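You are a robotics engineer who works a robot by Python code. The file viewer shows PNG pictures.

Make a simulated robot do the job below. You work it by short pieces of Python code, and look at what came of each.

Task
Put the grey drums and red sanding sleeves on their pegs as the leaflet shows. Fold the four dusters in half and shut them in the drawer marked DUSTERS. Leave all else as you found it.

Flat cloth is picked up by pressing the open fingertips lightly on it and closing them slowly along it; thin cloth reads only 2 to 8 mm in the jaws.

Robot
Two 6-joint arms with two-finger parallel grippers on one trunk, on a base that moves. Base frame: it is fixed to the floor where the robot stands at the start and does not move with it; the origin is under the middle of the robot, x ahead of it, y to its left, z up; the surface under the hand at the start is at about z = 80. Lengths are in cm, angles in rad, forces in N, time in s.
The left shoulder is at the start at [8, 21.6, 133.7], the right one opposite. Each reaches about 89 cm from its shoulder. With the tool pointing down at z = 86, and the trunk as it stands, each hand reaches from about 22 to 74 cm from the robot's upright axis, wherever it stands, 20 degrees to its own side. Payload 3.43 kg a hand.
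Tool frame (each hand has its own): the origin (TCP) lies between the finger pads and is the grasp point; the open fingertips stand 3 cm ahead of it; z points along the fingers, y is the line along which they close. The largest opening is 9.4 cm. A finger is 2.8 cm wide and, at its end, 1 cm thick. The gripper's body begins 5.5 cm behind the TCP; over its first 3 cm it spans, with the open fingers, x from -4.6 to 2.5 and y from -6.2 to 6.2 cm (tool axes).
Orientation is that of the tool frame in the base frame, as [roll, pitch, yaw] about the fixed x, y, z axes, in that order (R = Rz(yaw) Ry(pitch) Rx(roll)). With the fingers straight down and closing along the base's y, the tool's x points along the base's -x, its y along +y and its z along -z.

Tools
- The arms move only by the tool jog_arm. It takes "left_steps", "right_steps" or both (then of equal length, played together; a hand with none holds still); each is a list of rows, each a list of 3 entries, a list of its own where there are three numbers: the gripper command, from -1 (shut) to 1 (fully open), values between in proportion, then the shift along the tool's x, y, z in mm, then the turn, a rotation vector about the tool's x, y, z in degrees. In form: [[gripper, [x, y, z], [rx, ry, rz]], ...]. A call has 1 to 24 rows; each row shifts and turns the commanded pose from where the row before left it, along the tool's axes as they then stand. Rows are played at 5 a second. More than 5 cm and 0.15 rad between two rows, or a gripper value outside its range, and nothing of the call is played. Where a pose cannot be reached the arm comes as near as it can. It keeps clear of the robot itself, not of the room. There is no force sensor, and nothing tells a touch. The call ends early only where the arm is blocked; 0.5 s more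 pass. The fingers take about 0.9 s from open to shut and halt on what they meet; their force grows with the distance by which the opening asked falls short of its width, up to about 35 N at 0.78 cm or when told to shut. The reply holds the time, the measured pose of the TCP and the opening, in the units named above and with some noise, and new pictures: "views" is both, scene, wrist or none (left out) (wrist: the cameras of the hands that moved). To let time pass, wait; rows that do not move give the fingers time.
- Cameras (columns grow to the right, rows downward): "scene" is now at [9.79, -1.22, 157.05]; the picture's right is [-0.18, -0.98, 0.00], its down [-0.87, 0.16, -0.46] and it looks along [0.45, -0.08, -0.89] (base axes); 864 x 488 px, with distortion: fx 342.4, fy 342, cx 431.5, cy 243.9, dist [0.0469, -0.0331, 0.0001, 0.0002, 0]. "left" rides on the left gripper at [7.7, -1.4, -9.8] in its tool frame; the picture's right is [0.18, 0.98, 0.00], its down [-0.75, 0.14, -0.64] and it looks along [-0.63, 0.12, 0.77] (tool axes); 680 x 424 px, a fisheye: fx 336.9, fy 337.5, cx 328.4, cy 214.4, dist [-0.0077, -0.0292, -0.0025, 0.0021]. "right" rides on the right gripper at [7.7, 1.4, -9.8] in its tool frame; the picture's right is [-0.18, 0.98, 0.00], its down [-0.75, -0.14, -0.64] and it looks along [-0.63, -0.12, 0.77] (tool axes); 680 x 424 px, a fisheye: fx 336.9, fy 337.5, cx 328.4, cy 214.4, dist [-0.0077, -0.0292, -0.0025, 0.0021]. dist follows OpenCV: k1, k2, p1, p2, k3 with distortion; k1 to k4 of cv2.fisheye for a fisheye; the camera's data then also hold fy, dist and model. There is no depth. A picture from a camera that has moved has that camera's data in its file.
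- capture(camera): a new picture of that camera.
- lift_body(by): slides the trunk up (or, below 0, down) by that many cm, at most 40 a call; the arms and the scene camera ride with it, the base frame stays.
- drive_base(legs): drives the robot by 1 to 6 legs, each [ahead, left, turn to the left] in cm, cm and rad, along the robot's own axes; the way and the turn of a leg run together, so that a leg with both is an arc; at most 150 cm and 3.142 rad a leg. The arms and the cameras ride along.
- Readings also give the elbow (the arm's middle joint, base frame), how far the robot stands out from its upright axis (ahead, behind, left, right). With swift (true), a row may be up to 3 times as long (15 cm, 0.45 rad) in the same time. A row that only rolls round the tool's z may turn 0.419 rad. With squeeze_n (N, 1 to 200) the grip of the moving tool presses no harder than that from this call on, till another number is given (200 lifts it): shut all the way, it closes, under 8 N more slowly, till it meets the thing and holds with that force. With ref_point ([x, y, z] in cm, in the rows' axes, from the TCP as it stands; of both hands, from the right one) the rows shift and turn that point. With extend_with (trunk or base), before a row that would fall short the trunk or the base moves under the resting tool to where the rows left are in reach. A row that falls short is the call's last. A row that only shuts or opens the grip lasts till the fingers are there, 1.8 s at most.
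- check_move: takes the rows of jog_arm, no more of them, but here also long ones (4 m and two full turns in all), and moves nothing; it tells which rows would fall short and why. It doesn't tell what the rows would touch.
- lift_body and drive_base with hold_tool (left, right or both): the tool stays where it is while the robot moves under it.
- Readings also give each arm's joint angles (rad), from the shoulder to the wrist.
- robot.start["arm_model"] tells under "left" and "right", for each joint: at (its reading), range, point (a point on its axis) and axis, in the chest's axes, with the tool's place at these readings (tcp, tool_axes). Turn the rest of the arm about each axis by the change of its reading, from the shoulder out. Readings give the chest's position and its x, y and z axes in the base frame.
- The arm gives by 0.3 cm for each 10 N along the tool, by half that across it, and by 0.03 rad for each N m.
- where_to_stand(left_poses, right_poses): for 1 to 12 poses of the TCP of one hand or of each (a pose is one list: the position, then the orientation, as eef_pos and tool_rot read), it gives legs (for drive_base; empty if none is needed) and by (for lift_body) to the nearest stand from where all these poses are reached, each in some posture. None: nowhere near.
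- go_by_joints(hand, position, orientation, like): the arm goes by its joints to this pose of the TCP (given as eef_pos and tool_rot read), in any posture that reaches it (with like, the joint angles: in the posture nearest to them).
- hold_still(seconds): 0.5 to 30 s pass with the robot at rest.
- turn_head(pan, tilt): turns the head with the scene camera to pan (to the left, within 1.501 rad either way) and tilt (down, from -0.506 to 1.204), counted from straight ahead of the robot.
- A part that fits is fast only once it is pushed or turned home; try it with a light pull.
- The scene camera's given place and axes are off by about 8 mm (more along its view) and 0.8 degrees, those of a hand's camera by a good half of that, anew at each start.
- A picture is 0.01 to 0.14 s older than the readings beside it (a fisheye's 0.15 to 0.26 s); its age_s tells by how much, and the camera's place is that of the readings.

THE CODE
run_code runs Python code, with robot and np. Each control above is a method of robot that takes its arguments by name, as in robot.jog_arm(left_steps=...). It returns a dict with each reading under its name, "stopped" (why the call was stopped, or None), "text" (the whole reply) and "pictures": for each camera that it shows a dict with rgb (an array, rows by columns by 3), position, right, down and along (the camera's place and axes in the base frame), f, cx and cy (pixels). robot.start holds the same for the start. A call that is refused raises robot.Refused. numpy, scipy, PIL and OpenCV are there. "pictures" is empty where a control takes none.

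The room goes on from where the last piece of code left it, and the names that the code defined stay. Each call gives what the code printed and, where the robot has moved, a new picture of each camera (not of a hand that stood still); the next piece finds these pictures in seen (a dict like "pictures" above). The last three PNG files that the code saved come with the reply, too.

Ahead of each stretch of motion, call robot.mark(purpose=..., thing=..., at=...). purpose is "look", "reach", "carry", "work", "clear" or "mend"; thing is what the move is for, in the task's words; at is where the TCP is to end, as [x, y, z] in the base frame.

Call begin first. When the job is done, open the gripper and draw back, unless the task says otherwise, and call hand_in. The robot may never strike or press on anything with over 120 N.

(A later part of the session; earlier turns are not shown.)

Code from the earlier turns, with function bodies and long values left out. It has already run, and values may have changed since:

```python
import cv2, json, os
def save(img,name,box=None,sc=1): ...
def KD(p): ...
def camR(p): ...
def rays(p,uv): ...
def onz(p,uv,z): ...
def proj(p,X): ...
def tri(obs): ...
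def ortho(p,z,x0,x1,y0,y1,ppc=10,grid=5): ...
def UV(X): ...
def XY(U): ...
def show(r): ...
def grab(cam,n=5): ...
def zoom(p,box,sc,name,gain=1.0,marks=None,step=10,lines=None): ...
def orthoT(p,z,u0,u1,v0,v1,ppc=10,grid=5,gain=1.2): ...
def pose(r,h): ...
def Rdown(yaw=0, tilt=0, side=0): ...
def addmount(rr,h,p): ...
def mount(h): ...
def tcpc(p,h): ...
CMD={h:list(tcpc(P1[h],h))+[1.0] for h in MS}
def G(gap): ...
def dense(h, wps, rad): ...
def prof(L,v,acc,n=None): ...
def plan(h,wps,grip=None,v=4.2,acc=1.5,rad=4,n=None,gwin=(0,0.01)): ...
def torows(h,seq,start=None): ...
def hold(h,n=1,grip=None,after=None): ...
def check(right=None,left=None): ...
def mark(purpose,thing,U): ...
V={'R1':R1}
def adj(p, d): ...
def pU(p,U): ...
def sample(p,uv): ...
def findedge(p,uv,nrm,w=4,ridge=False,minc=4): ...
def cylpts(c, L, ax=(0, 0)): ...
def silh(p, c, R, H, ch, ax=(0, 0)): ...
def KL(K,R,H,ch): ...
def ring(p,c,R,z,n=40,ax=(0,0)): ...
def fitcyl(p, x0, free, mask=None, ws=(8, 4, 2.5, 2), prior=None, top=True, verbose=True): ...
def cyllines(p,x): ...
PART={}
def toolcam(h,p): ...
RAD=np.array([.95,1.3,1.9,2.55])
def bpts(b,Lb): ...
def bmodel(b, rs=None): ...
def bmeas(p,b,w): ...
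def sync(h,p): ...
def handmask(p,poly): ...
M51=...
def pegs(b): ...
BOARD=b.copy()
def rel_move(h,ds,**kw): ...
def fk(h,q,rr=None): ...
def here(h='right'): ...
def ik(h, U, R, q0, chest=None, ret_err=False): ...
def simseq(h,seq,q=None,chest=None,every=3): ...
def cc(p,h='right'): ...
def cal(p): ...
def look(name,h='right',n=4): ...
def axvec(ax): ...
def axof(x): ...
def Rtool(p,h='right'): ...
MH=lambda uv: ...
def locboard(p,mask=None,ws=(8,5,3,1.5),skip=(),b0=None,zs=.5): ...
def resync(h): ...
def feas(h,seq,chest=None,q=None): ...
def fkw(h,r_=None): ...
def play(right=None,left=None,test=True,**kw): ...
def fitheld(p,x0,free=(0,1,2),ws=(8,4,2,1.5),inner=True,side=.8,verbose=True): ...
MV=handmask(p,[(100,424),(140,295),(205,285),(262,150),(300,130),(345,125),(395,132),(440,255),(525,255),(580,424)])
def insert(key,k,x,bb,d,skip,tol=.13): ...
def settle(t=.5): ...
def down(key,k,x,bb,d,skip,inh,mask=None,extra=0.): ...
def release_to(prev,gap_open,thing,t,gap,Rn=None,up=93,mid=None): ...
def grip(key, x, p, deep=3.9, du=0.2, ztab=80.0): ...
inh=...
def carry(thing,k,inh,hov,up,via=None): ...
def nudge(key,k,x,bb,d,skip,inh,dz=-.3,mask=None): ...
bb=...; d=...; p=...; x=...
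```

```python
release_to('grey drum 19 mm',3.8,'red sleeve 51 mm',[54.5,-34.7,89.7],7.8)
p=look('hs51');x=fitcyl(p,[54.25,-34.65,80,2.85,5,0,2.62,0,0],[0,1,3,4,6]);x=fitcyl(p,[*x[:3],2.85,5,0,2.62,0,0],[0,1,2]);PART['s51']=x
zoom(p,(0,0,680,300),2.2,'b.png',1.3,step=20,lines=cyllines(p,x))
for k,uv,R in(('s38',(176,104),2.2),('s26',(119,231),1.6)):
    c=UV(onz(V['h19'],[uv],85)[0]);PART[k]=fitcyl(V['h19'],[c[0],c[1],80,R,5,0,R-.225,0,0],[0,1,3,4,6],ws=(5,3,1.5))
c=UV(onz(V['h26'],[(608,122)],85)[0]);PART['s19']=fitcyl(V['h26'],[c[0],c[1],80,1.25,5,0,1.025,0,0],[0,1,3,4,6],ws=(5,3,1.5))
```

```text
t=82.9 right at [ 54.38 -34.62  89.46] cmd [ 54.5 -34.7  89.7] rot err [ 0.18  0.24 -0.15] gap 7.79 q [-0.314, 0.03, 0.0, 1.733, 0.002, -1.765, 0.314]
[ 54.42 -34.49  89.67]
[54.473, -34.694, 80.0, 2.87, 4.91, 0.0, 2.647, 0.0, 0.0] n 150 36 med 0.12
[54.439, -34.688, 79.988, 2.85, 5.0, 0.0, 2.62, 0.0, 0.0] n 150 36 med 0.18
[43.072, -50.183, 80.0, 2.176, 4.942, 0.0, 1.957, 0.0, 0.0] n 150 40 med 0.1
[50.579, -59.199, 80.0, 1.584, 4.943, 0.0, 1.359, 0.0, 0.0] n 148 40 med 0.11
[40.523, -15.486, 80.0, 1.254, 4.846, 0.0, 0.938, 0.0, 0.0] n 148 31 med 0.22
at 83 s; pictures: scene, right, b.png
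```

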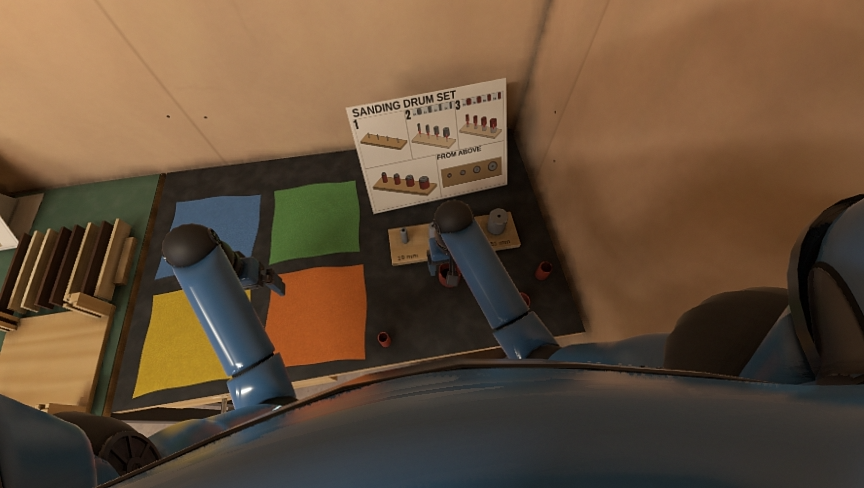

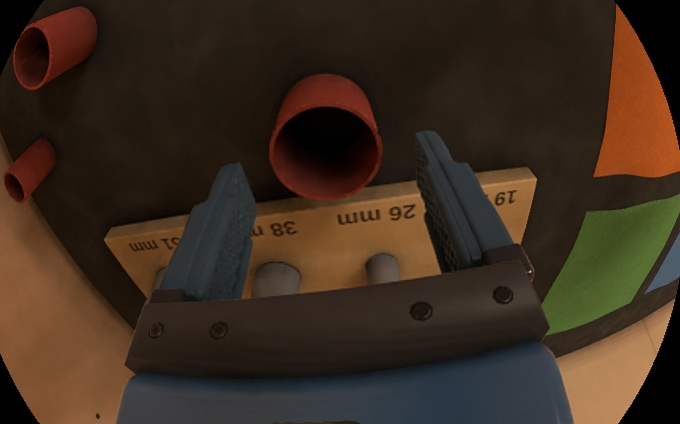

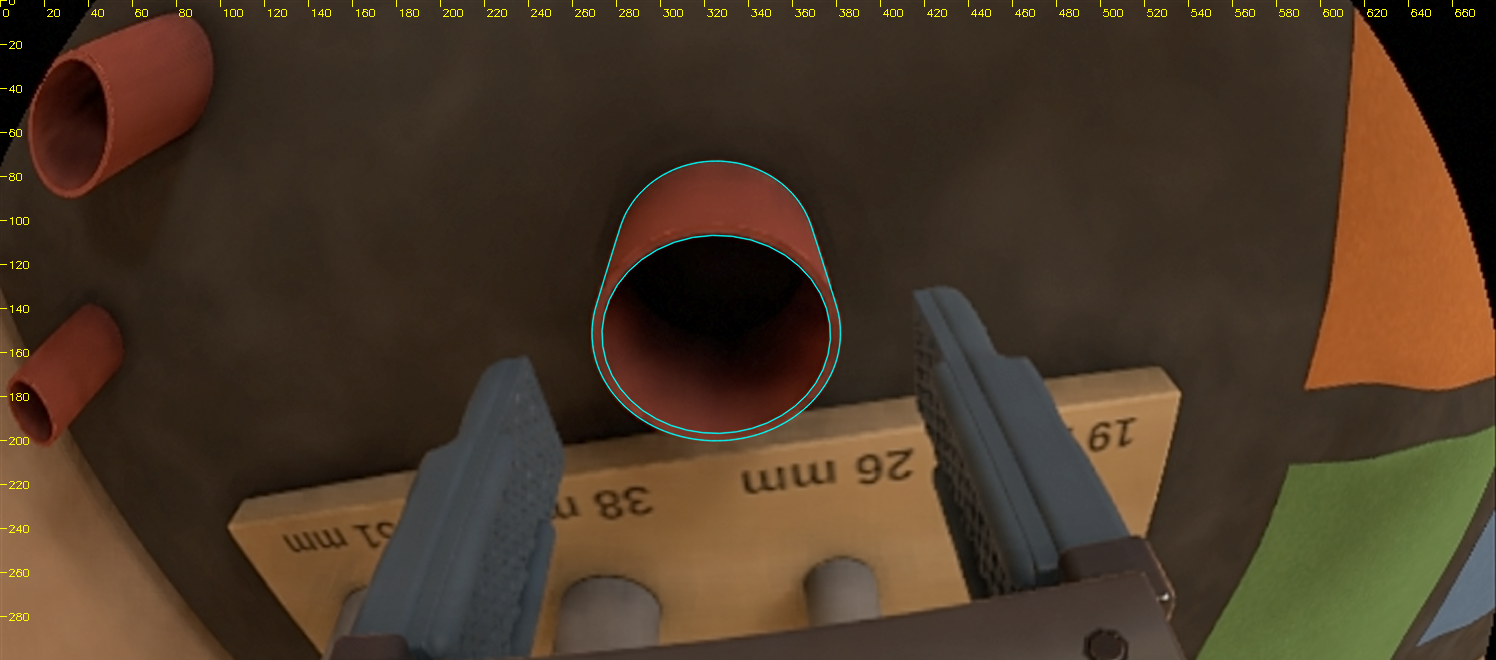

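```python
def fitbelow(p,k,bb,xs):
    # the drum under the held sleeve: only its visible outline, height from the board
    m=np.ones(p['rgb'].shape[:2],np.uint8);cv2.fillPoly(m,[cyllines(p,xs)[0].round().astype(np.int32)],0);m=cv2.erode(m,np.ones((7,7),np.uint8))
    m[150:]=0
    mk=lambda uv:m[np.clip(uv[:,1].round().astype(int),0,423),np.clip(uv[:,0].round().astype(int),0,679)]>0
    return fitcyl(p,[*pegs(bb)[k],RAD[k],6,.2,.46,0,0],[0,1],mask=mk,top=False,ws=(4,2.5,1.5))
def meas_sleeve(name,k,x,inh,bb=None,n=5):
    p=look(name,n=n);x=fitheld(p,[*(p['tcp']+inh),*x[3:]],ws=(5,3,1.5));print('inh',x[:3]-p['tcp'])
    bb=locboard(p,M51,skip=(0,1,2,3),b0=bb,zs=.15);xd=fitbelow(p,k,bb,x)
    print('peg-sleeve',pegs(bb)[k]-x[:3],'drum-sleeve',xd[:3]-x[:3])
    zoom(p,(100,0,600,300),3,'b.png',1.4,step=20,marks=bmeas(p,bb,1.5)[0][-240:],lines=cyllines(p,x)+cyllines(p,xd)[:1])
    return p,x,bb,xd
r,c=grip('s51',x,p,deep=3.8)
p=look('gs51',n=3);x=fitheld(p,[c[0],p['tcp'][1],c[2],*x[3:]]);inh=x[:3]-p['tcp'];print('inh',inh)
zoom(p,(200,80,460,300),4,'a.png',1.6,step=20,lines=cyllines(p,x))
assert 5.3<r['right_finger_gap']<6.1
r=carry('red sleeve 51 mm',3,inh,6.8,93.8)
p,x,bb,xd=meas_sleeve('ps51',3,x,inh)
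```

```text
grip at [ 54.67 -34.83  83.8 ] part [ 54.43 -34.69  80.  ]
t=85.3 right at [ 54.63 -34.66  83.78] cmd [ 54.67 -34.83  83.8 ] rot err [ 0.09  0.15 -0.03] gap 5.61 q [-0.309, 0.04, 0.0, 1.541, 0.002, -1.585, 0.309]
[ 54.7  -34.59  83.91]
[54.463, -34.548, 80.21, 2.85, 5.0, 0.0, 2.62, 0.0, 0.0] n 69 42 0 med 0.22
inh [-0.24  0.05 -3.7 ]
t=88.4 right at [ 66.5  -50.38  92.12] cmd [ 66.7  -50.58  92.3 ] rot err [ 0.05  0.23 -0.03] gap 5.62 q [0.091, 0.337, 0.0, 1.408, 0.0, -1.749, -0.091]
[ 66.7  -50.15  92.23]
[66.474, -50.105, 88.52, 2.85, 5.0, 0.0, 2.62, 0.0, 0.0] n 69 38 0 med 0.23
inh [-0.22  0.05 -3.71]
board [ 66.8  -24.32  81.94  -0.93] n [0, 0, 0, 0, 38, 44, 9, 25] med 0.11
[66.425, -50.504, 81.935, 2.55, 6.0, 0.2, 0.46, 0.0, 0.0] n 60 0 med 0.26
peg-sleeve [-0.1  -0.38 -6.58] drum-sleeve [-0.05 -0.4  -6.58]
at 88 s; pictures: scene, right, a.png, b.png
```

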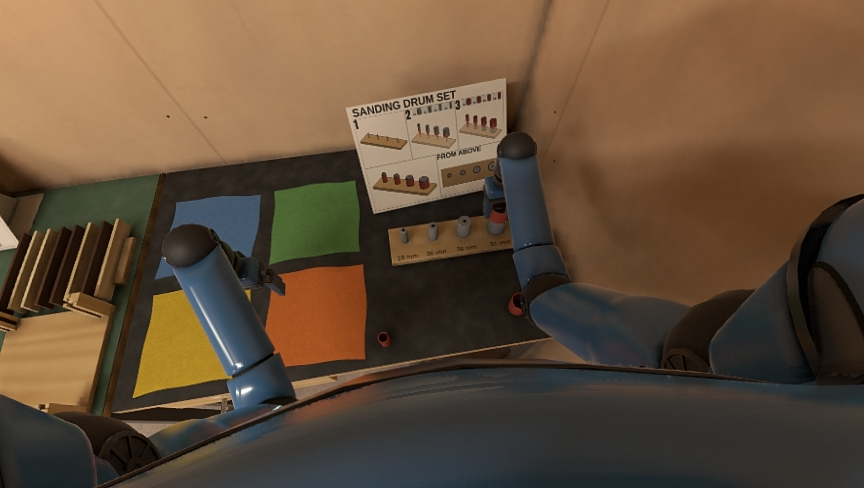

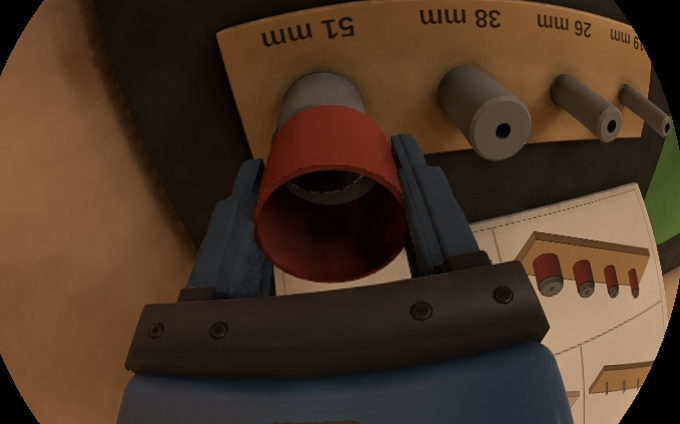

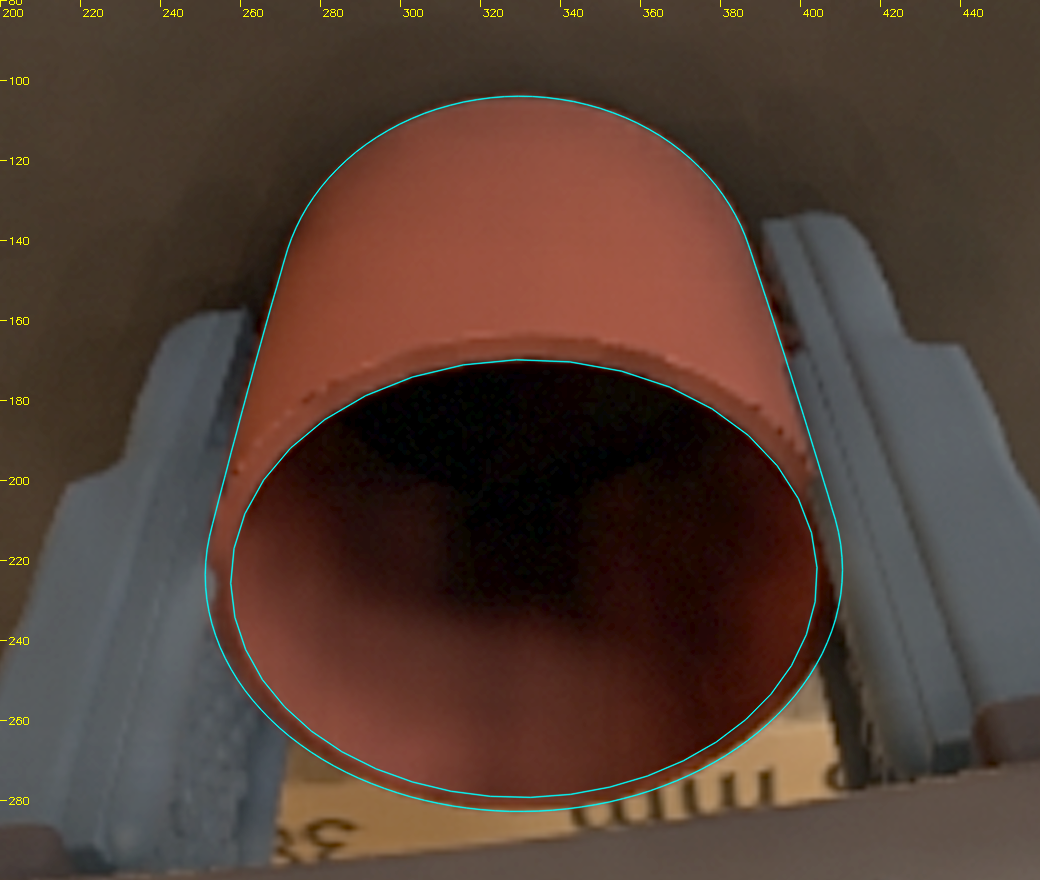

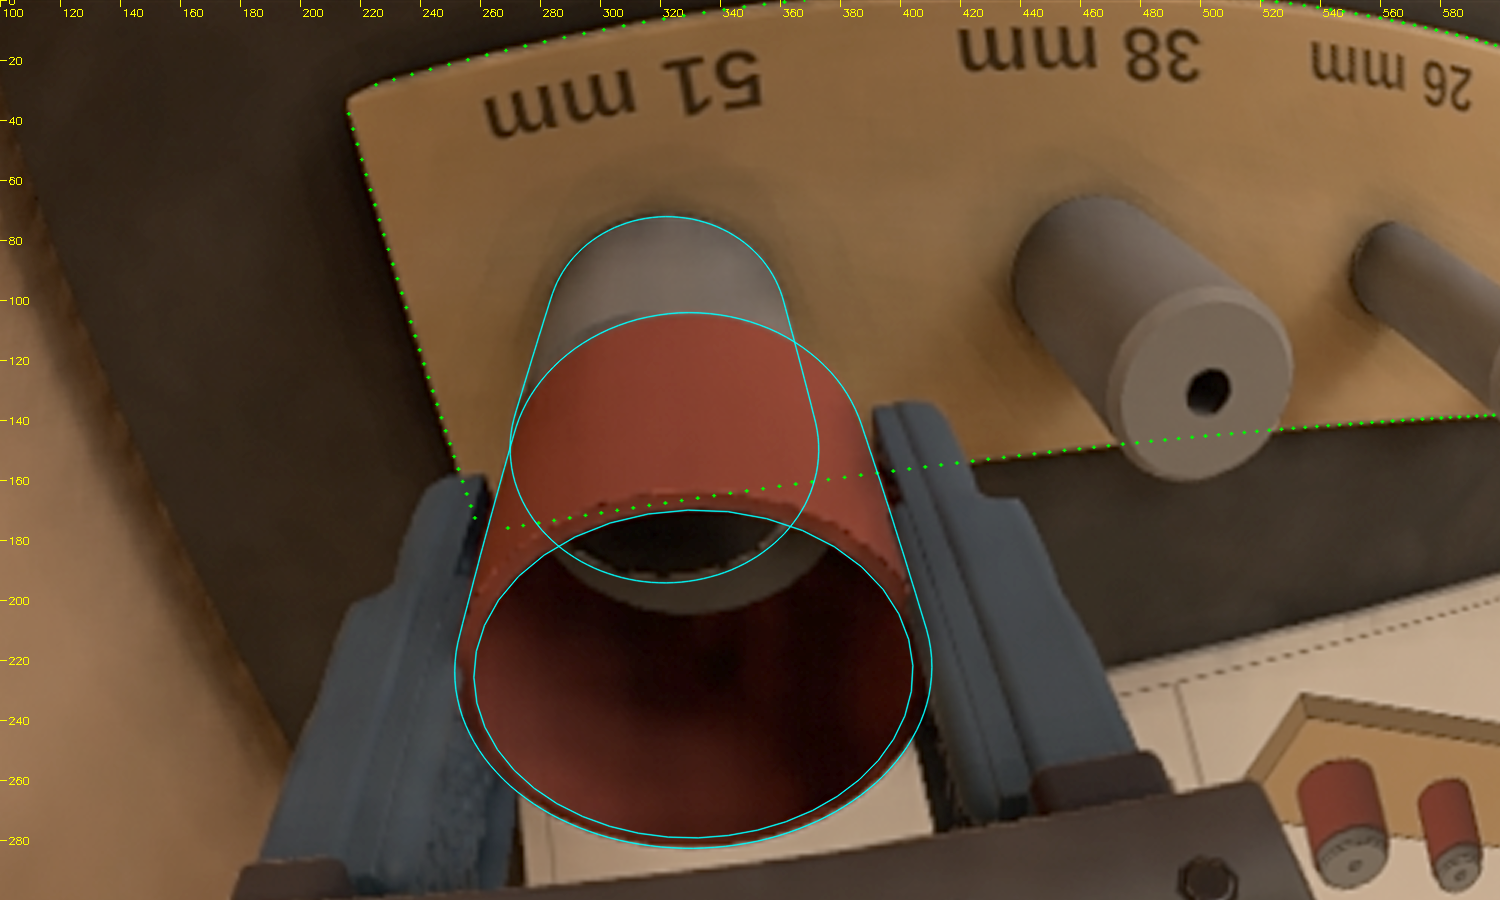

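```python
def put_sleeve(key,k,x,inh,bb,xd,bias=(0,0)):
    d=.7*xd[:3]+.3*pegs(bb)[k]-x[:3]
    if np.hypot(*d[:2])>.12:
        seq=rel_move('right',[(d[0]+bias[0],d[1]+bias[1],min(0,d[2]+6.45))],v=1,acc=.6);r=play(seq+hold('right',3,None,seq),quiet=True)
        p,x,bb,xd=meas_sleeve('q'+key,k,x,inh,bb);d=.7*xd[:3]+.3*pegs(bb)[k]-x[:3]
        if np.hypot(*d[:2])>.17: print('not centred');return p,x,bb,xd
    seq=rel_move('right',[(d[0],d[1],-.15),(d[0],d[1],-1.6)],v=.6,acc=.3,rad=.1);r=play(seq)
    p=look('e'+key,n=3);x2=fitheld(p,[*(p['tcp']+inh),*x[3:]],ws=(4,2,1.5));e=x2[:3]-p['tcp']-inh;print('shift in hand',e,'arm error',here()-UV(CMD['right'][0]))
    if np.linalg.norm(e)>.2 or (here()-UV(CMD['right'][0]))[2]>.55:
        zoom(p,(100,0,600,300),3,'b.png',1.4,step=20,lines=cyllines(p,x2));print('held up');return p,x2,bb,xd
    seq=rel_move('right',[(0,0,d[2]+1.6-.05)],v=1.4,acc=.6);r=play(seq+hold('right',1,None,seq))
    p=look('i'+key,n=3);x=fitheld(p,[*(p['tcp']+inh),*x[3:]],ws=(3,2,1.5));print('shift in hand',x[:3]-p['tcp']-inh)
    bb=locboard(p,M51,skip=(0,1,2,3),b0=bb,zs=.15,ws=(5,3,1.5));print('peg-sleeve',pegs(bb)[k]-x[:3])
    zoom(p,(100,0,600,300),3,'b.png',1.4,step=20,marks=bmeas(p,bb,1.5)[0][-240:],lines=cyllines(p,x))
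    return p,x,bb,xd
p,x,bb,xd=put_sleeve('s51',3,x,inh,bb,xd)
```

```text
[66.278, -50.42, 88.329, 2.85, 5.0, 0.0, 2.62, 0.0, 0.0] n 69 38 0 med 0.2
inh [-0.22  0.04 -3.71]
board [ 66.75 -24.27  81.94  -0.98] n [0, 0, 0, 0, 43, 45, 7, 24] med 0.09
[66.338, -50.491, 81.942, 2.55, 6.0, 0.2, 0.46, 0.0, 0.0] n 60 0 med 0.42
peg-sleeve [ 0.03 -0.01 -6.39] drum-sleeve [ 0.06 -0.07 -6.39]
t=90.9 right at [ 66.5  -50.78  90.45] cmd [ 66.68 -51.03  90.56] rot err [ 0.05  0.23 -0.03] gap 5.62 q [0.103, 0.332, 0.0, 1.367, 0.0, -1.7, -0.103]
[66.371, -50.667, 86.974, 2.85, 5.0, 0.0, 2.62, 0.0, 0.0] n 68 39 0 med 0.22
shift in hand [ 0.01 -0.   -0.01] arm error [-0.09  0.31  0.12]
t=92.7 right at [ 66.5  -50.81  85.49] cmd [ 66.68 -51.03  85.72] rot err [ 0.05  0.23 -0.03] gap 5.62 q [0.101, 0.346, 0.0, 1.189, 0.0, -1.538, -0.101]
[66.475, -50.579, 81.874, 2.85, 5.0, 0.0, 2.62, 0.0, 0.0] n 37 31 0 med 0.27
shift in hand [ 0.05 -0.   -0.11]
board [ 66.95 -24.29  81.87  -0.96] n [0, 0, 0, 0, 55, 24, 0, 18] med 0.1
peg-sleeve [ 0.03  0.13 -0.01]
at 93 s; pictures: scene, right, b.png
```

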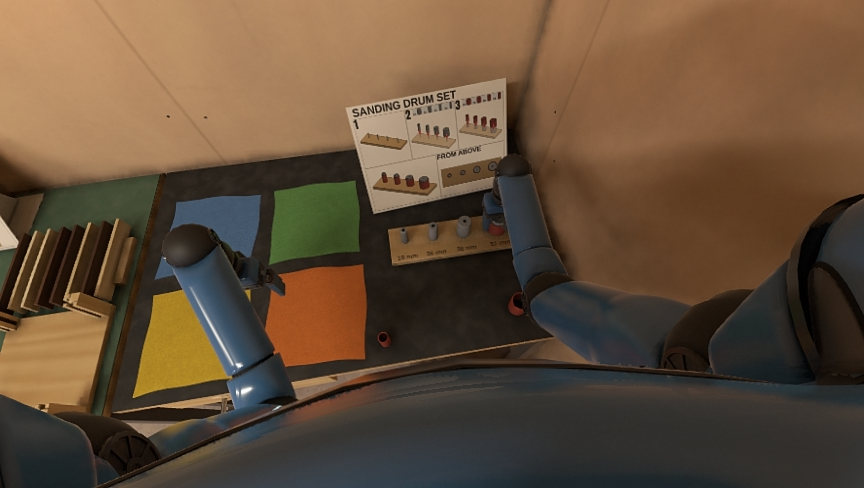

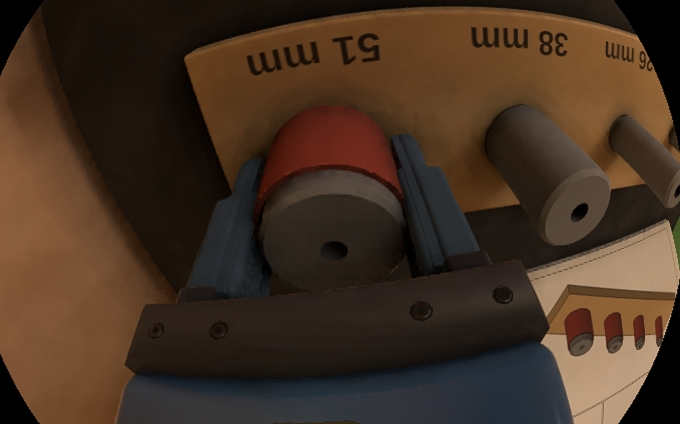

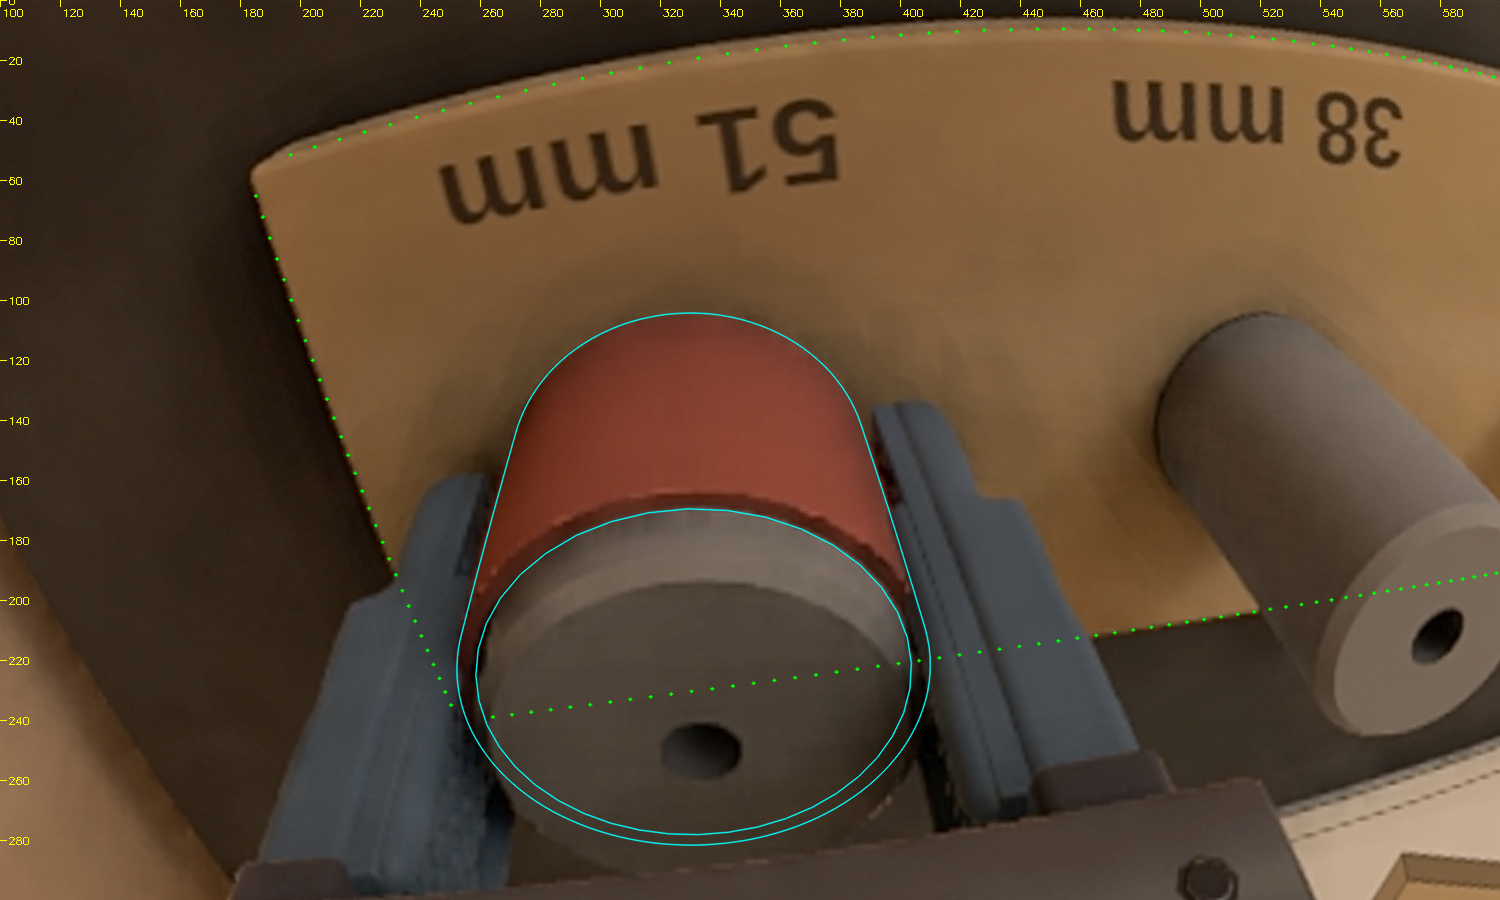

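```python
BIAS=np.array([0.,.28,.05])
def carry(thing,k,inh,hov,up,via=None):
    pg=pegs(BOARD)[k];t=pg-inh+[0,0,hov]-BIAS;c0=UV(CMD['right'][0])
    mark('carry',thing,pg-inh)
    dv=t[:2]-c0[:2];dv/=np.linalg.norm(dv)
    seq=plan('right',[([c0[0],c0[1],up],CMD['right'][1])]+(via or [])+[([t[0]-dv[0],t[1]-dv[1],up],Rdown()),(t,Rdown())],rad=[3]+[3]*len(via or [])+[2],v=3.4,acc=.8)
    r=play(seq+hold('right',2,None,seq));print(here());return r
BOARD[:4]=[66.85,-24.33,81.9,-1.0]
release_to('red sleeve 51 mm',7.3,'red sleeve 38 mm',[43.3,-50.4,89.7],6.4)
p=look('hs38');x=fitcyl(p,[43.07,-50.18,80,2.19,4.97,0,1.965,0,0],[0,1,2]);PART['s38']=x
zoom(p,(0,0,680,300),2.2,'c.png',1.3,step=20,lines=cyllines(p,x))
assert abs(x[2]-80)<.5
r,c=grip('s38',x,p,deep=3.8)
p=look('gs38',n=3);x=fitheld(p,[c[0],p['tcp'][1],c[2],*x[3:]]);inh=x[:3]-p['tcp'];print('inh',inh)
zoom(p,(200,80,460,300),4,'a.png',1.6,step=20,lines=cyllines(p,x))
assert 4.1<r['right_finger_gap']<4.7 and abs(inh[0])<.5
r=carry('red sleeve 38 mm',2,inh,6.7,93.8)
p,x,bb,xd=meas_sleeve('ps38',2,x,inh)
```

```text
t=95.8 right at [ 42.92 -50.17  89.36] cmd [ 43.3 -50.4  89.7] rot err [0.2  0.11 0.03] gap 6.42 q [0.182, -0.323, 0.0, 2.066, 0.002, -1.747, -0.182]
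[ 43.04 -50.11  89.6 ]
[43.11, -50.03, 79.839, 2.19, 4.97, 0.0, 1.965, 0.0, 0.0] n 150 40 med 0.13
grip at [ 43.36 -50.22  83.8 ] part [ 43.03 -50.02  80.  ]
t=98.3 right at [ 43.11 -50.47  83.52] cmd [ 43.36 -50.22  83.8 ] rot err [0.2  0.11 0.03] gap 4.29 q [0.18, -0.309, 0.0, 1.868, 0.0, -1.564, -0.18]
[ 43.3  -50.15  83.62]
[43.298, -50.13, 79.905, 2.19, 4.97, 0.0, 1.965, 0.0, 0.0] n 69 23 0 med 0.28
inh [-0.01  0.02 -3.72]
t=101.7 right at [ 66.31 -41.06  91.97] cmd [ 66.57 -41.25  92.27] rot err [0.2  0.11 0.03] gap 4.29 q [-0.105, 0.33, 0.0, 1.417, 0.002, -1.751, 0.105]
[ 66.4  -40.88  92.19]
[66.28, -40.848, 88.751, 2.19, 4.97, 0.0, 1.965, 0.0, 0.0] n 80 39 0 med 0.2
inh [-0.12  0.03 -3.44]
board [ 66.91 -24.34  81.74  -0.76] n [0, 0, 0, 0, 37, 31, 24, 20] med 0.26
[66.597, -41.035, 81.741, 1.9, 6.0, 0.2, 0.46, 0.0, 0.0] n 69 0 med 0.25
peg-sleeve [ 0.41 -0.13 -7.01] drum-sleeve [ 0.32 -0.19 -7.01]
at 102 s; pictures: scene, right, c.png, a.png, b.png
```

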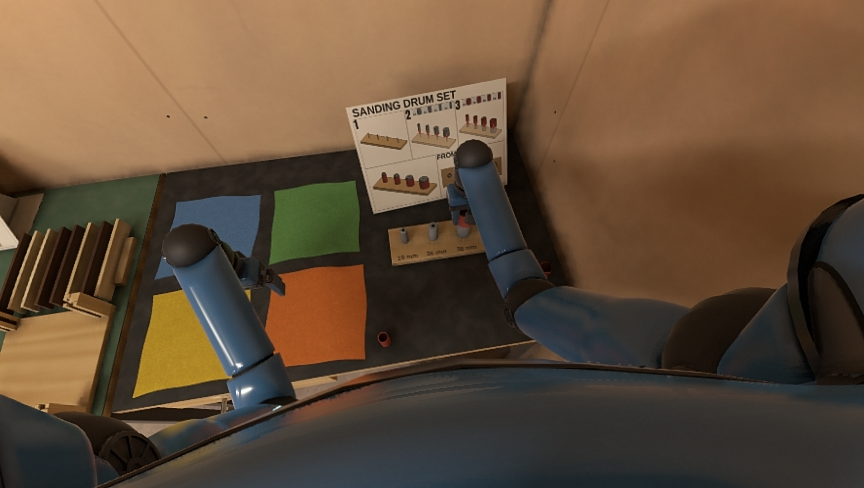

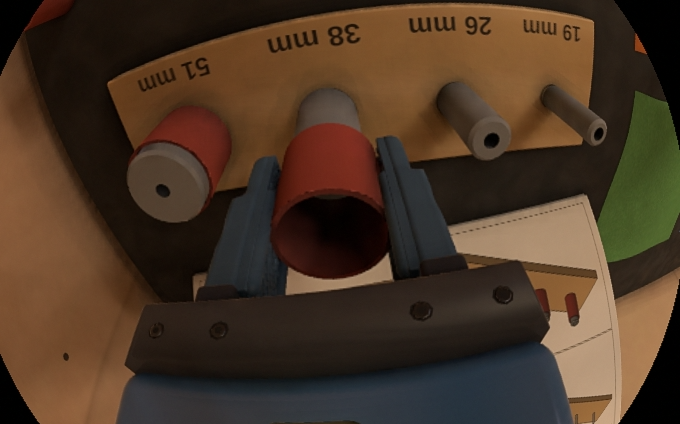

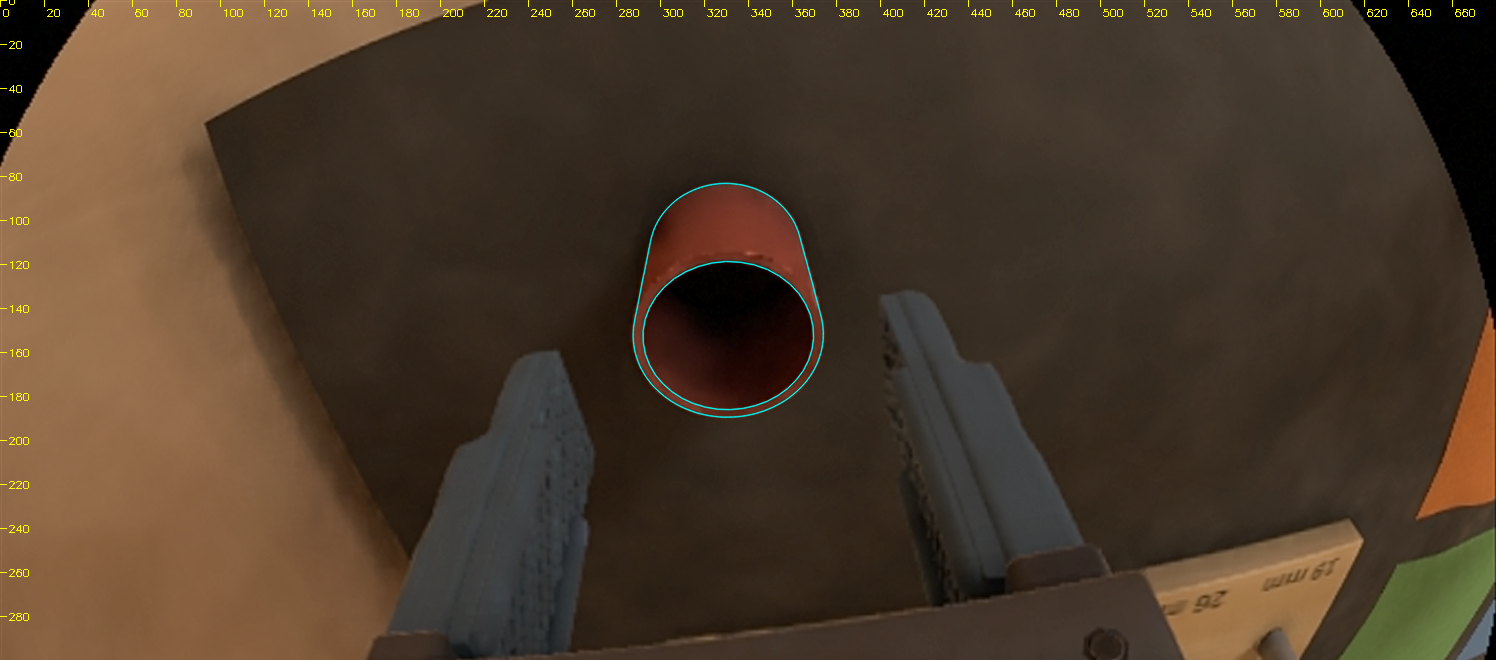

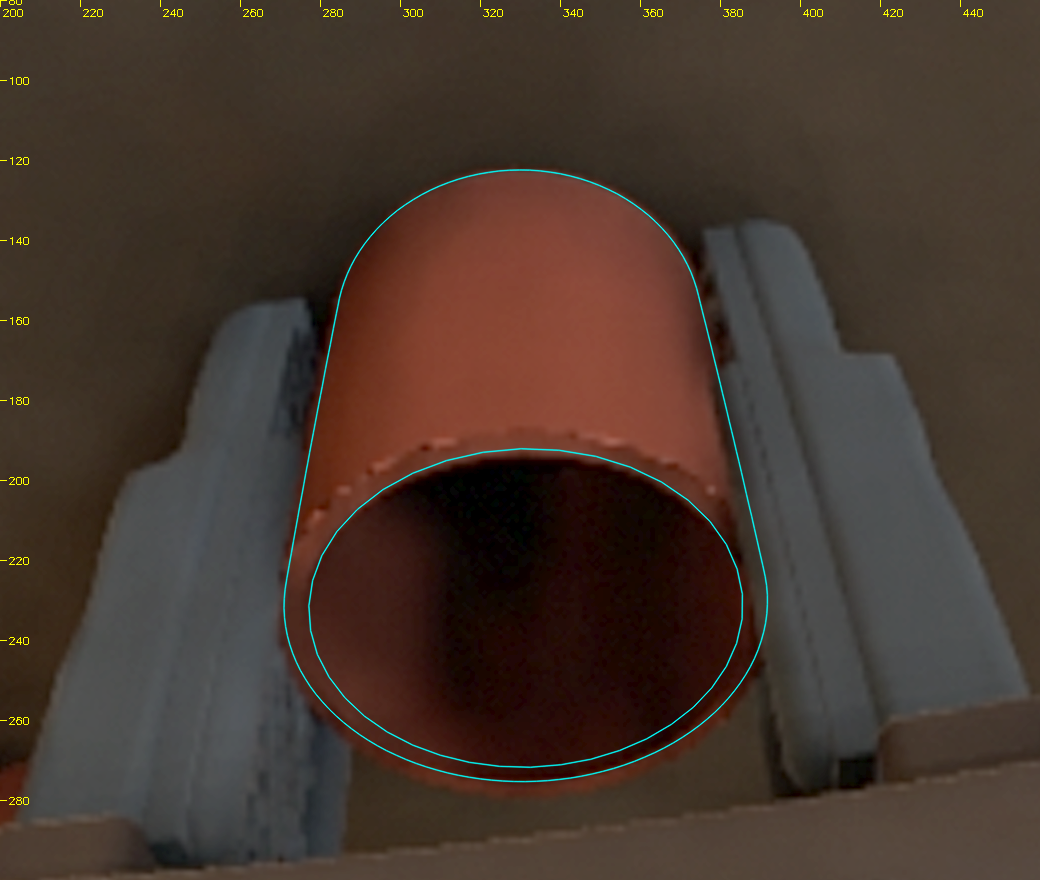

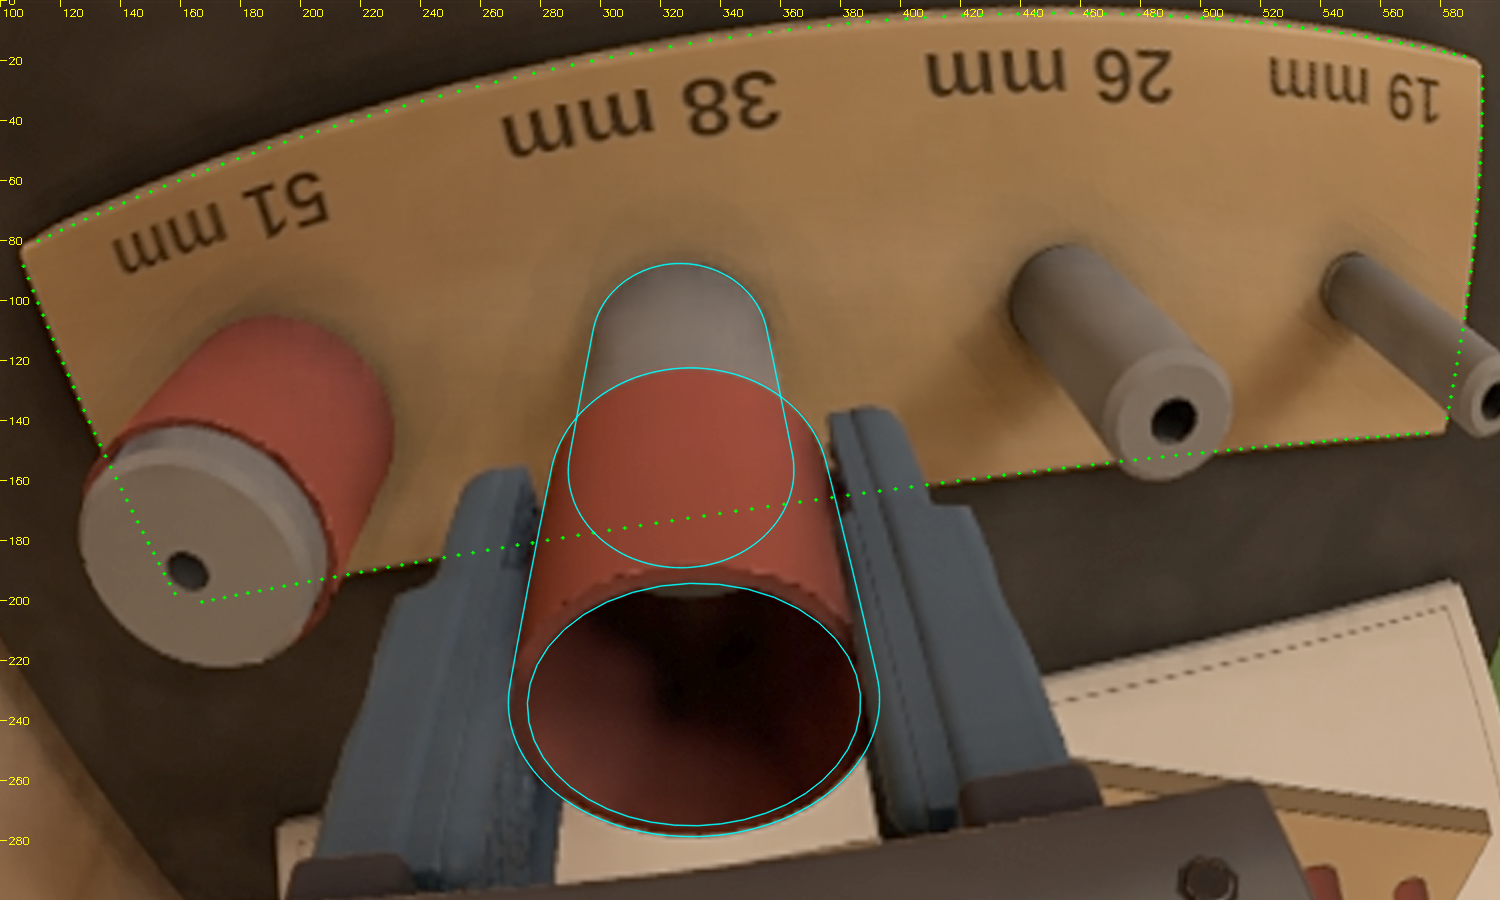

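```python
inh=x[:3]-p['tcp']
p,x,bb,xd=put_sleeve('s38',2,x,inh,bb,xd)
```

```text
[66.66, -40.994, 88.207, 2.19, 4.97, 0.0, 1.965, 0.0, 0.0] n 79 39 0 med 0.29
inh [-0.17  0.03 -3.4 ]
board [ 67.   -24.33  81.85  -1.01] n [0, 0, 0, 0, 8, 32, 25, 20] med 0.15
[66.612, -41.022, 81.85, 1.9, 6.0, 0.2, 0.46, 0.0, 0.0] n 70 0 med 0.27
peg-sleeve [ 0.04  0.04 -6.36] drum-sleeve [-0.05 -0.03 -6.36]
t=104.4 right at [ 66.76 -41.14  89.94] cmd [ 66.89 -41.43  90.11] rot err [0.24 0.22 0.03] gap 4.29 q [-0.099, 0.342, 0.0, 1.335, 0.002, -1.681, 0.099]
[66.753, -41.09, 86.707, 2.19, 4.97, 0.0, 1.965, 0.0, 0.0] n 78 40 0 med 0.23
shift in hand [-0.01 -0.01  0.01] arm error [-0.01  0.32  0.03]
t=105.9 right at [ 66.65 -41.35  85.26] cmd [ 66.89 -41.43  85.3 ] rot err [ 0.25  0.09 -0.03] gap 4.29 q [-0.099, 0.356, 0.0, 1.166, 0.002, -1.524, 0.099]
[66.944, -41.095, 81.732, 2.19, 4.97, 0.0, 1.965, 0.0, 0.0] n 38 33 0 med 0.21
shift in hand [ 0.12 -0.02 -0.26]
board [ 67.   -24.3   81.8   -1.28] n [0, 0, 0, 0, 53, 28, 14, 21] med 0.29
peg-sleeve [-0.32  0.17  0.07]
at 106 s; pictures: scene, right, b.png
```

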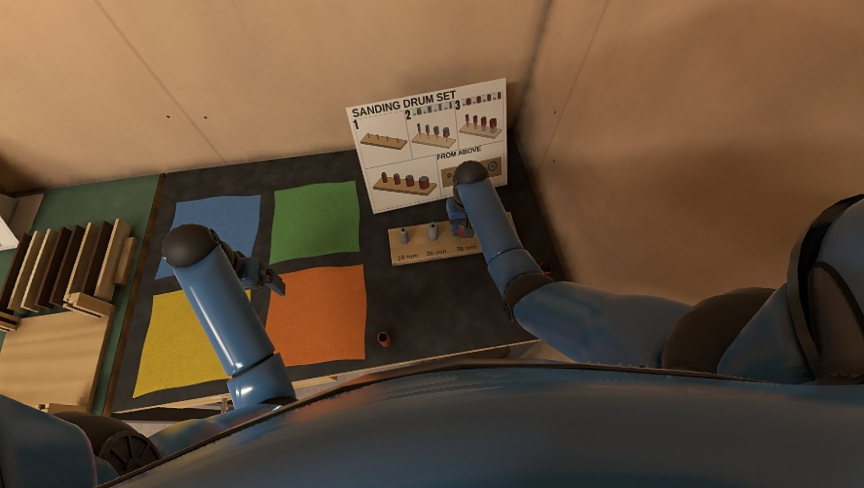

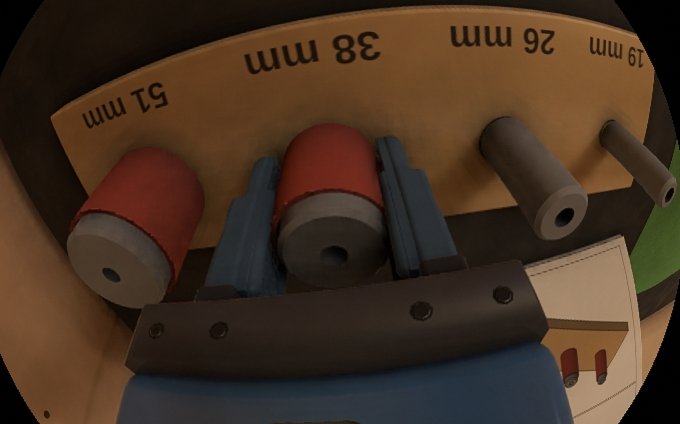

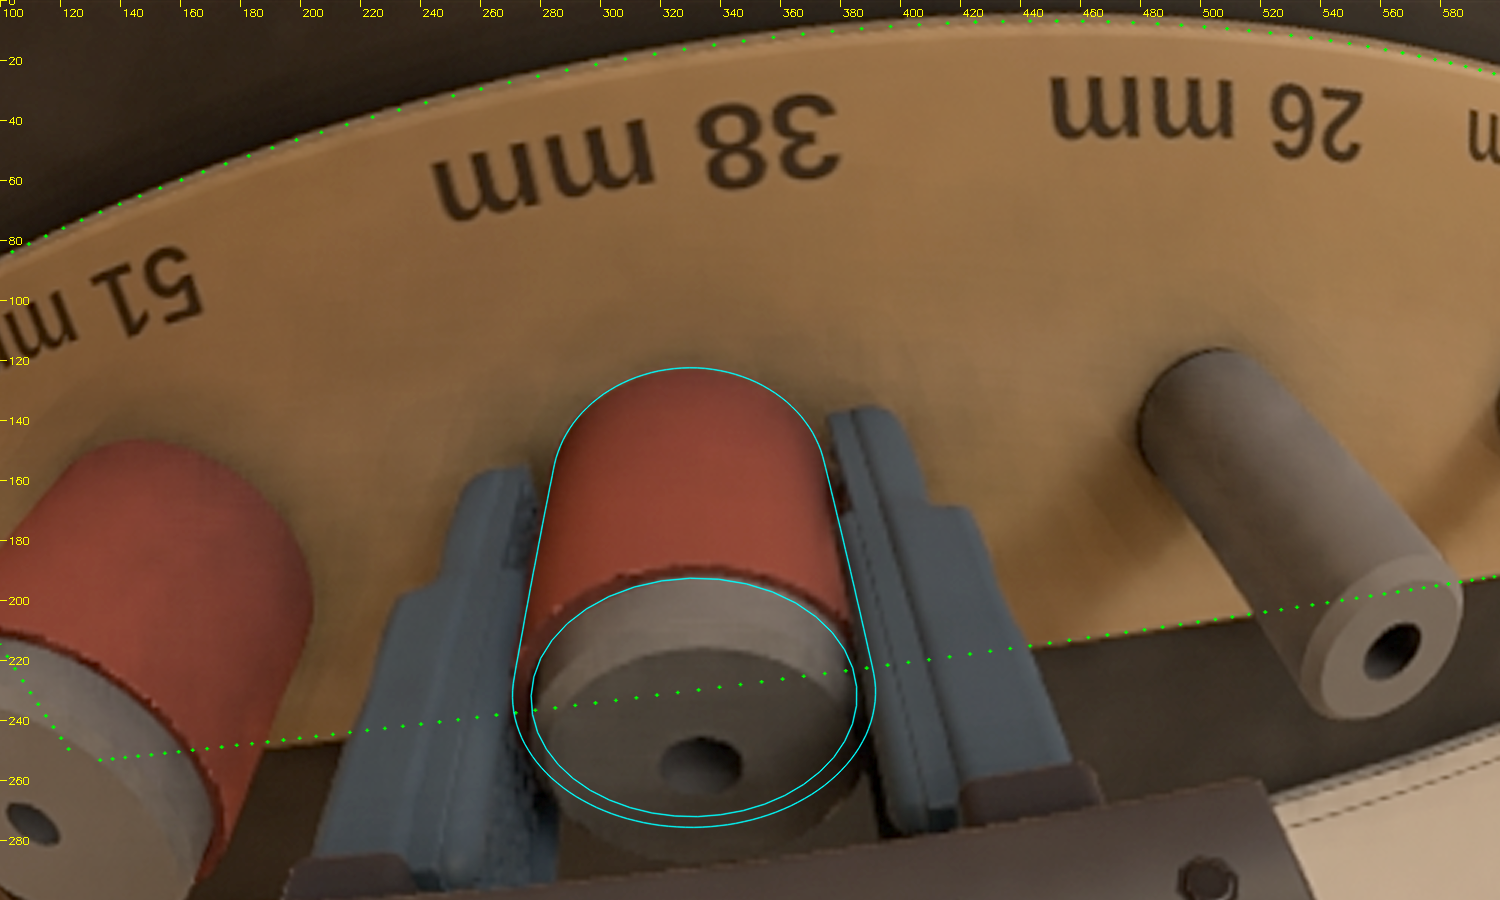

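```python
print(UV(onz(V['hs38'],[(93,55),(130,150),(170,228),(200,13)],80)))
print(UV(onz(V['h19'],[(31,50),(60,150),(150,285)],80)))
Sx=grab('scene',2)
im=zoom(V['hs38'],(0,0,300,300),3,'a.png',1.8,step=20,marks=pU(V['hs38'],[[u,-66,z] for u in range(36,60,4) for z in(80,85,90,95)]))
```

```text
[[ 34.11 -64.62  80.  ]
 [ 42.02 -64.86  80.  ]
 [ 49.82 -65.08  80.  ]
 [ 34.63 -56.08  80.  ]]
[[ 34.07 -64.89  80.  ]
 [ 44.02 -66.27  80.  ]
 [ 62.2  -65.91  80.  ]]
at 106 s; pictures: a.png
```

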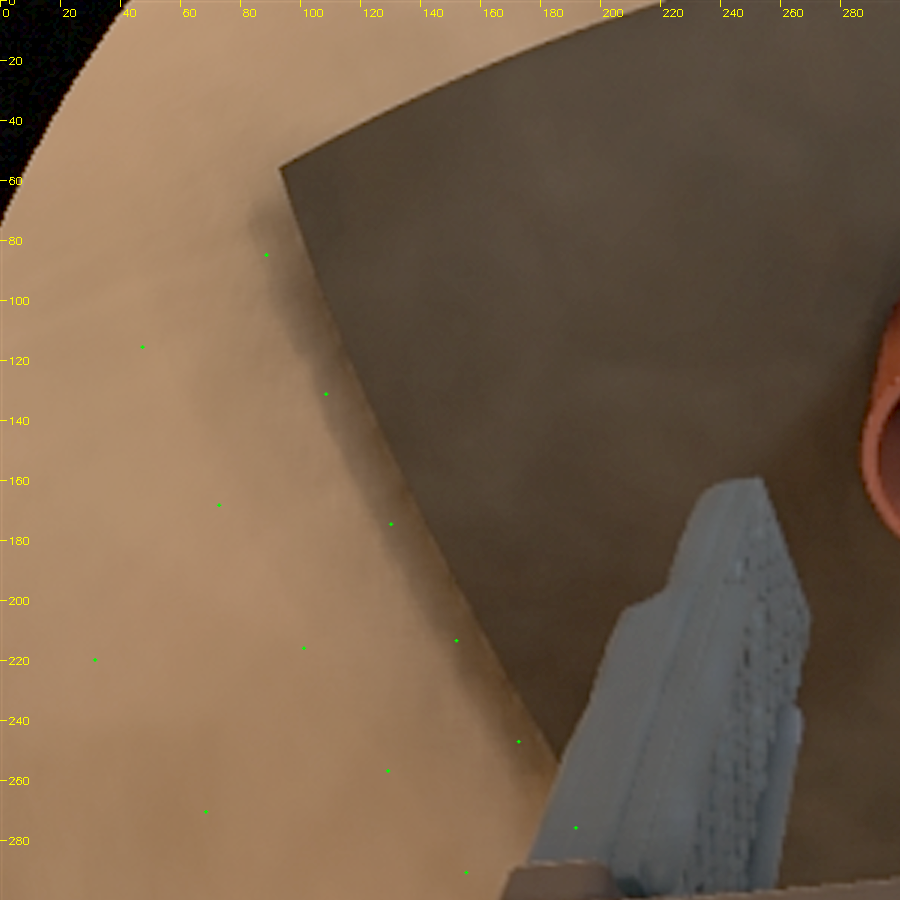

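```python
release_to('red sleeve 38 mm',5.9,'red sleeve 26 mm',[50.8,-59.2,89.7],5.0)
p=look('hs26');x=fitcyl(p,[50.58,-59.2,80,1.59,4.97,0,1.365,0,0],[0,1,2]);PART['s26']=x
zoom(p,(0,0,680,300),2.2,'c.png',1.3,step=20,lines=cyllines(p,x))
assert abs(x[2]-80)<.5 and x[1]>-59.7
r,c=grip('s26',x,p,deep=3.85)
p=look('gs26',n=3);x=fitheld(p,[c[0],p['tcp'][1],c[2]+.15,*x[3:]]);inh=x[:3]-p['tcp'];print('inh',inh)
zoom(p,(200,80,460,300),4,'a.png',1.6,step=20,lines=cyllines(p,x))
assert 2.9<r['right_finger_gap']<3.5 and abs(inh[0])<.5
r=carry('red sleeve 26 mm',1,inh,6.7,93.8)
p,x,bb,xd=meas_sleeve('ps26',1,x,inh)
```

```text
t=109.3 right at [ 50.35 -59.08  89.56] cmd [ 50.8 -59.2  89.7] rot err [-0.14  0.05  0.14] gap 5.01 q [0.398, -0.052, 0.0, 1.822, -0.003, -1.77, -0.401]
[ 50.59 -58.94  89.62]
[50.766, -59.13, 80.11, 1.59, 4.97, 0.0, 1.365, 0.0, 0.0] n 152 40 med 0.15
grip at [ 51.13 -59.32  83.85] part [ 50.82 -59.14  80.  ]
t=111.4 right at [ 50.73 -59.13  83.8 ] cmd [ 51.13 -59.32  83.85] rot err [-0.14  0.05  0.14] gap 3.04 q [0.394, -0.044, 0.0, 1.637, -0.003, -1.592, -0.396]
[ 50.9  -58.93  83.98]
[50.751, -58.905, 80.192, 1.59, 4.97, 0.0, 1.365, 0.0, 0.0] n 79 44 0 med 0.17
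inh [-0.15  0.02 -3.79]
t=115.4 right at [ 66.57 -32.71  92.09] cmd [ 66.86 -32.69  92.34] rot err [0.01 0.12 0.14] gap 3.03 q [-0.276, 0.387, 0.0, 1.332, 0.0, -1.723, 0.272]
[ 66.72 -32.51  92.22]
[66.564, -32.478, 88.422, 1.59, 4.97, 0.0, 1.365, 0.0, 0.0] n 80 45 0 med 0.21
inh [-0.16  0.03 -3.79]
board [ 66.91 -24.35  81.71  -0.99] n [0, 0, 0, 0, 6, 33, 30, 18] med 0.16
[66.634, -32.442, 81.711, 1.3, 6.0, 0.2, 0.46, 0.0, 0.0] n 76 0 med 0.18
peg-sleeve [ 0.2   0.07 -6.71] drum-sleeve [ 0.07  0.04 -6.71]
at 115 s; pictures: scene, right, c.png, a.png, b.png
```

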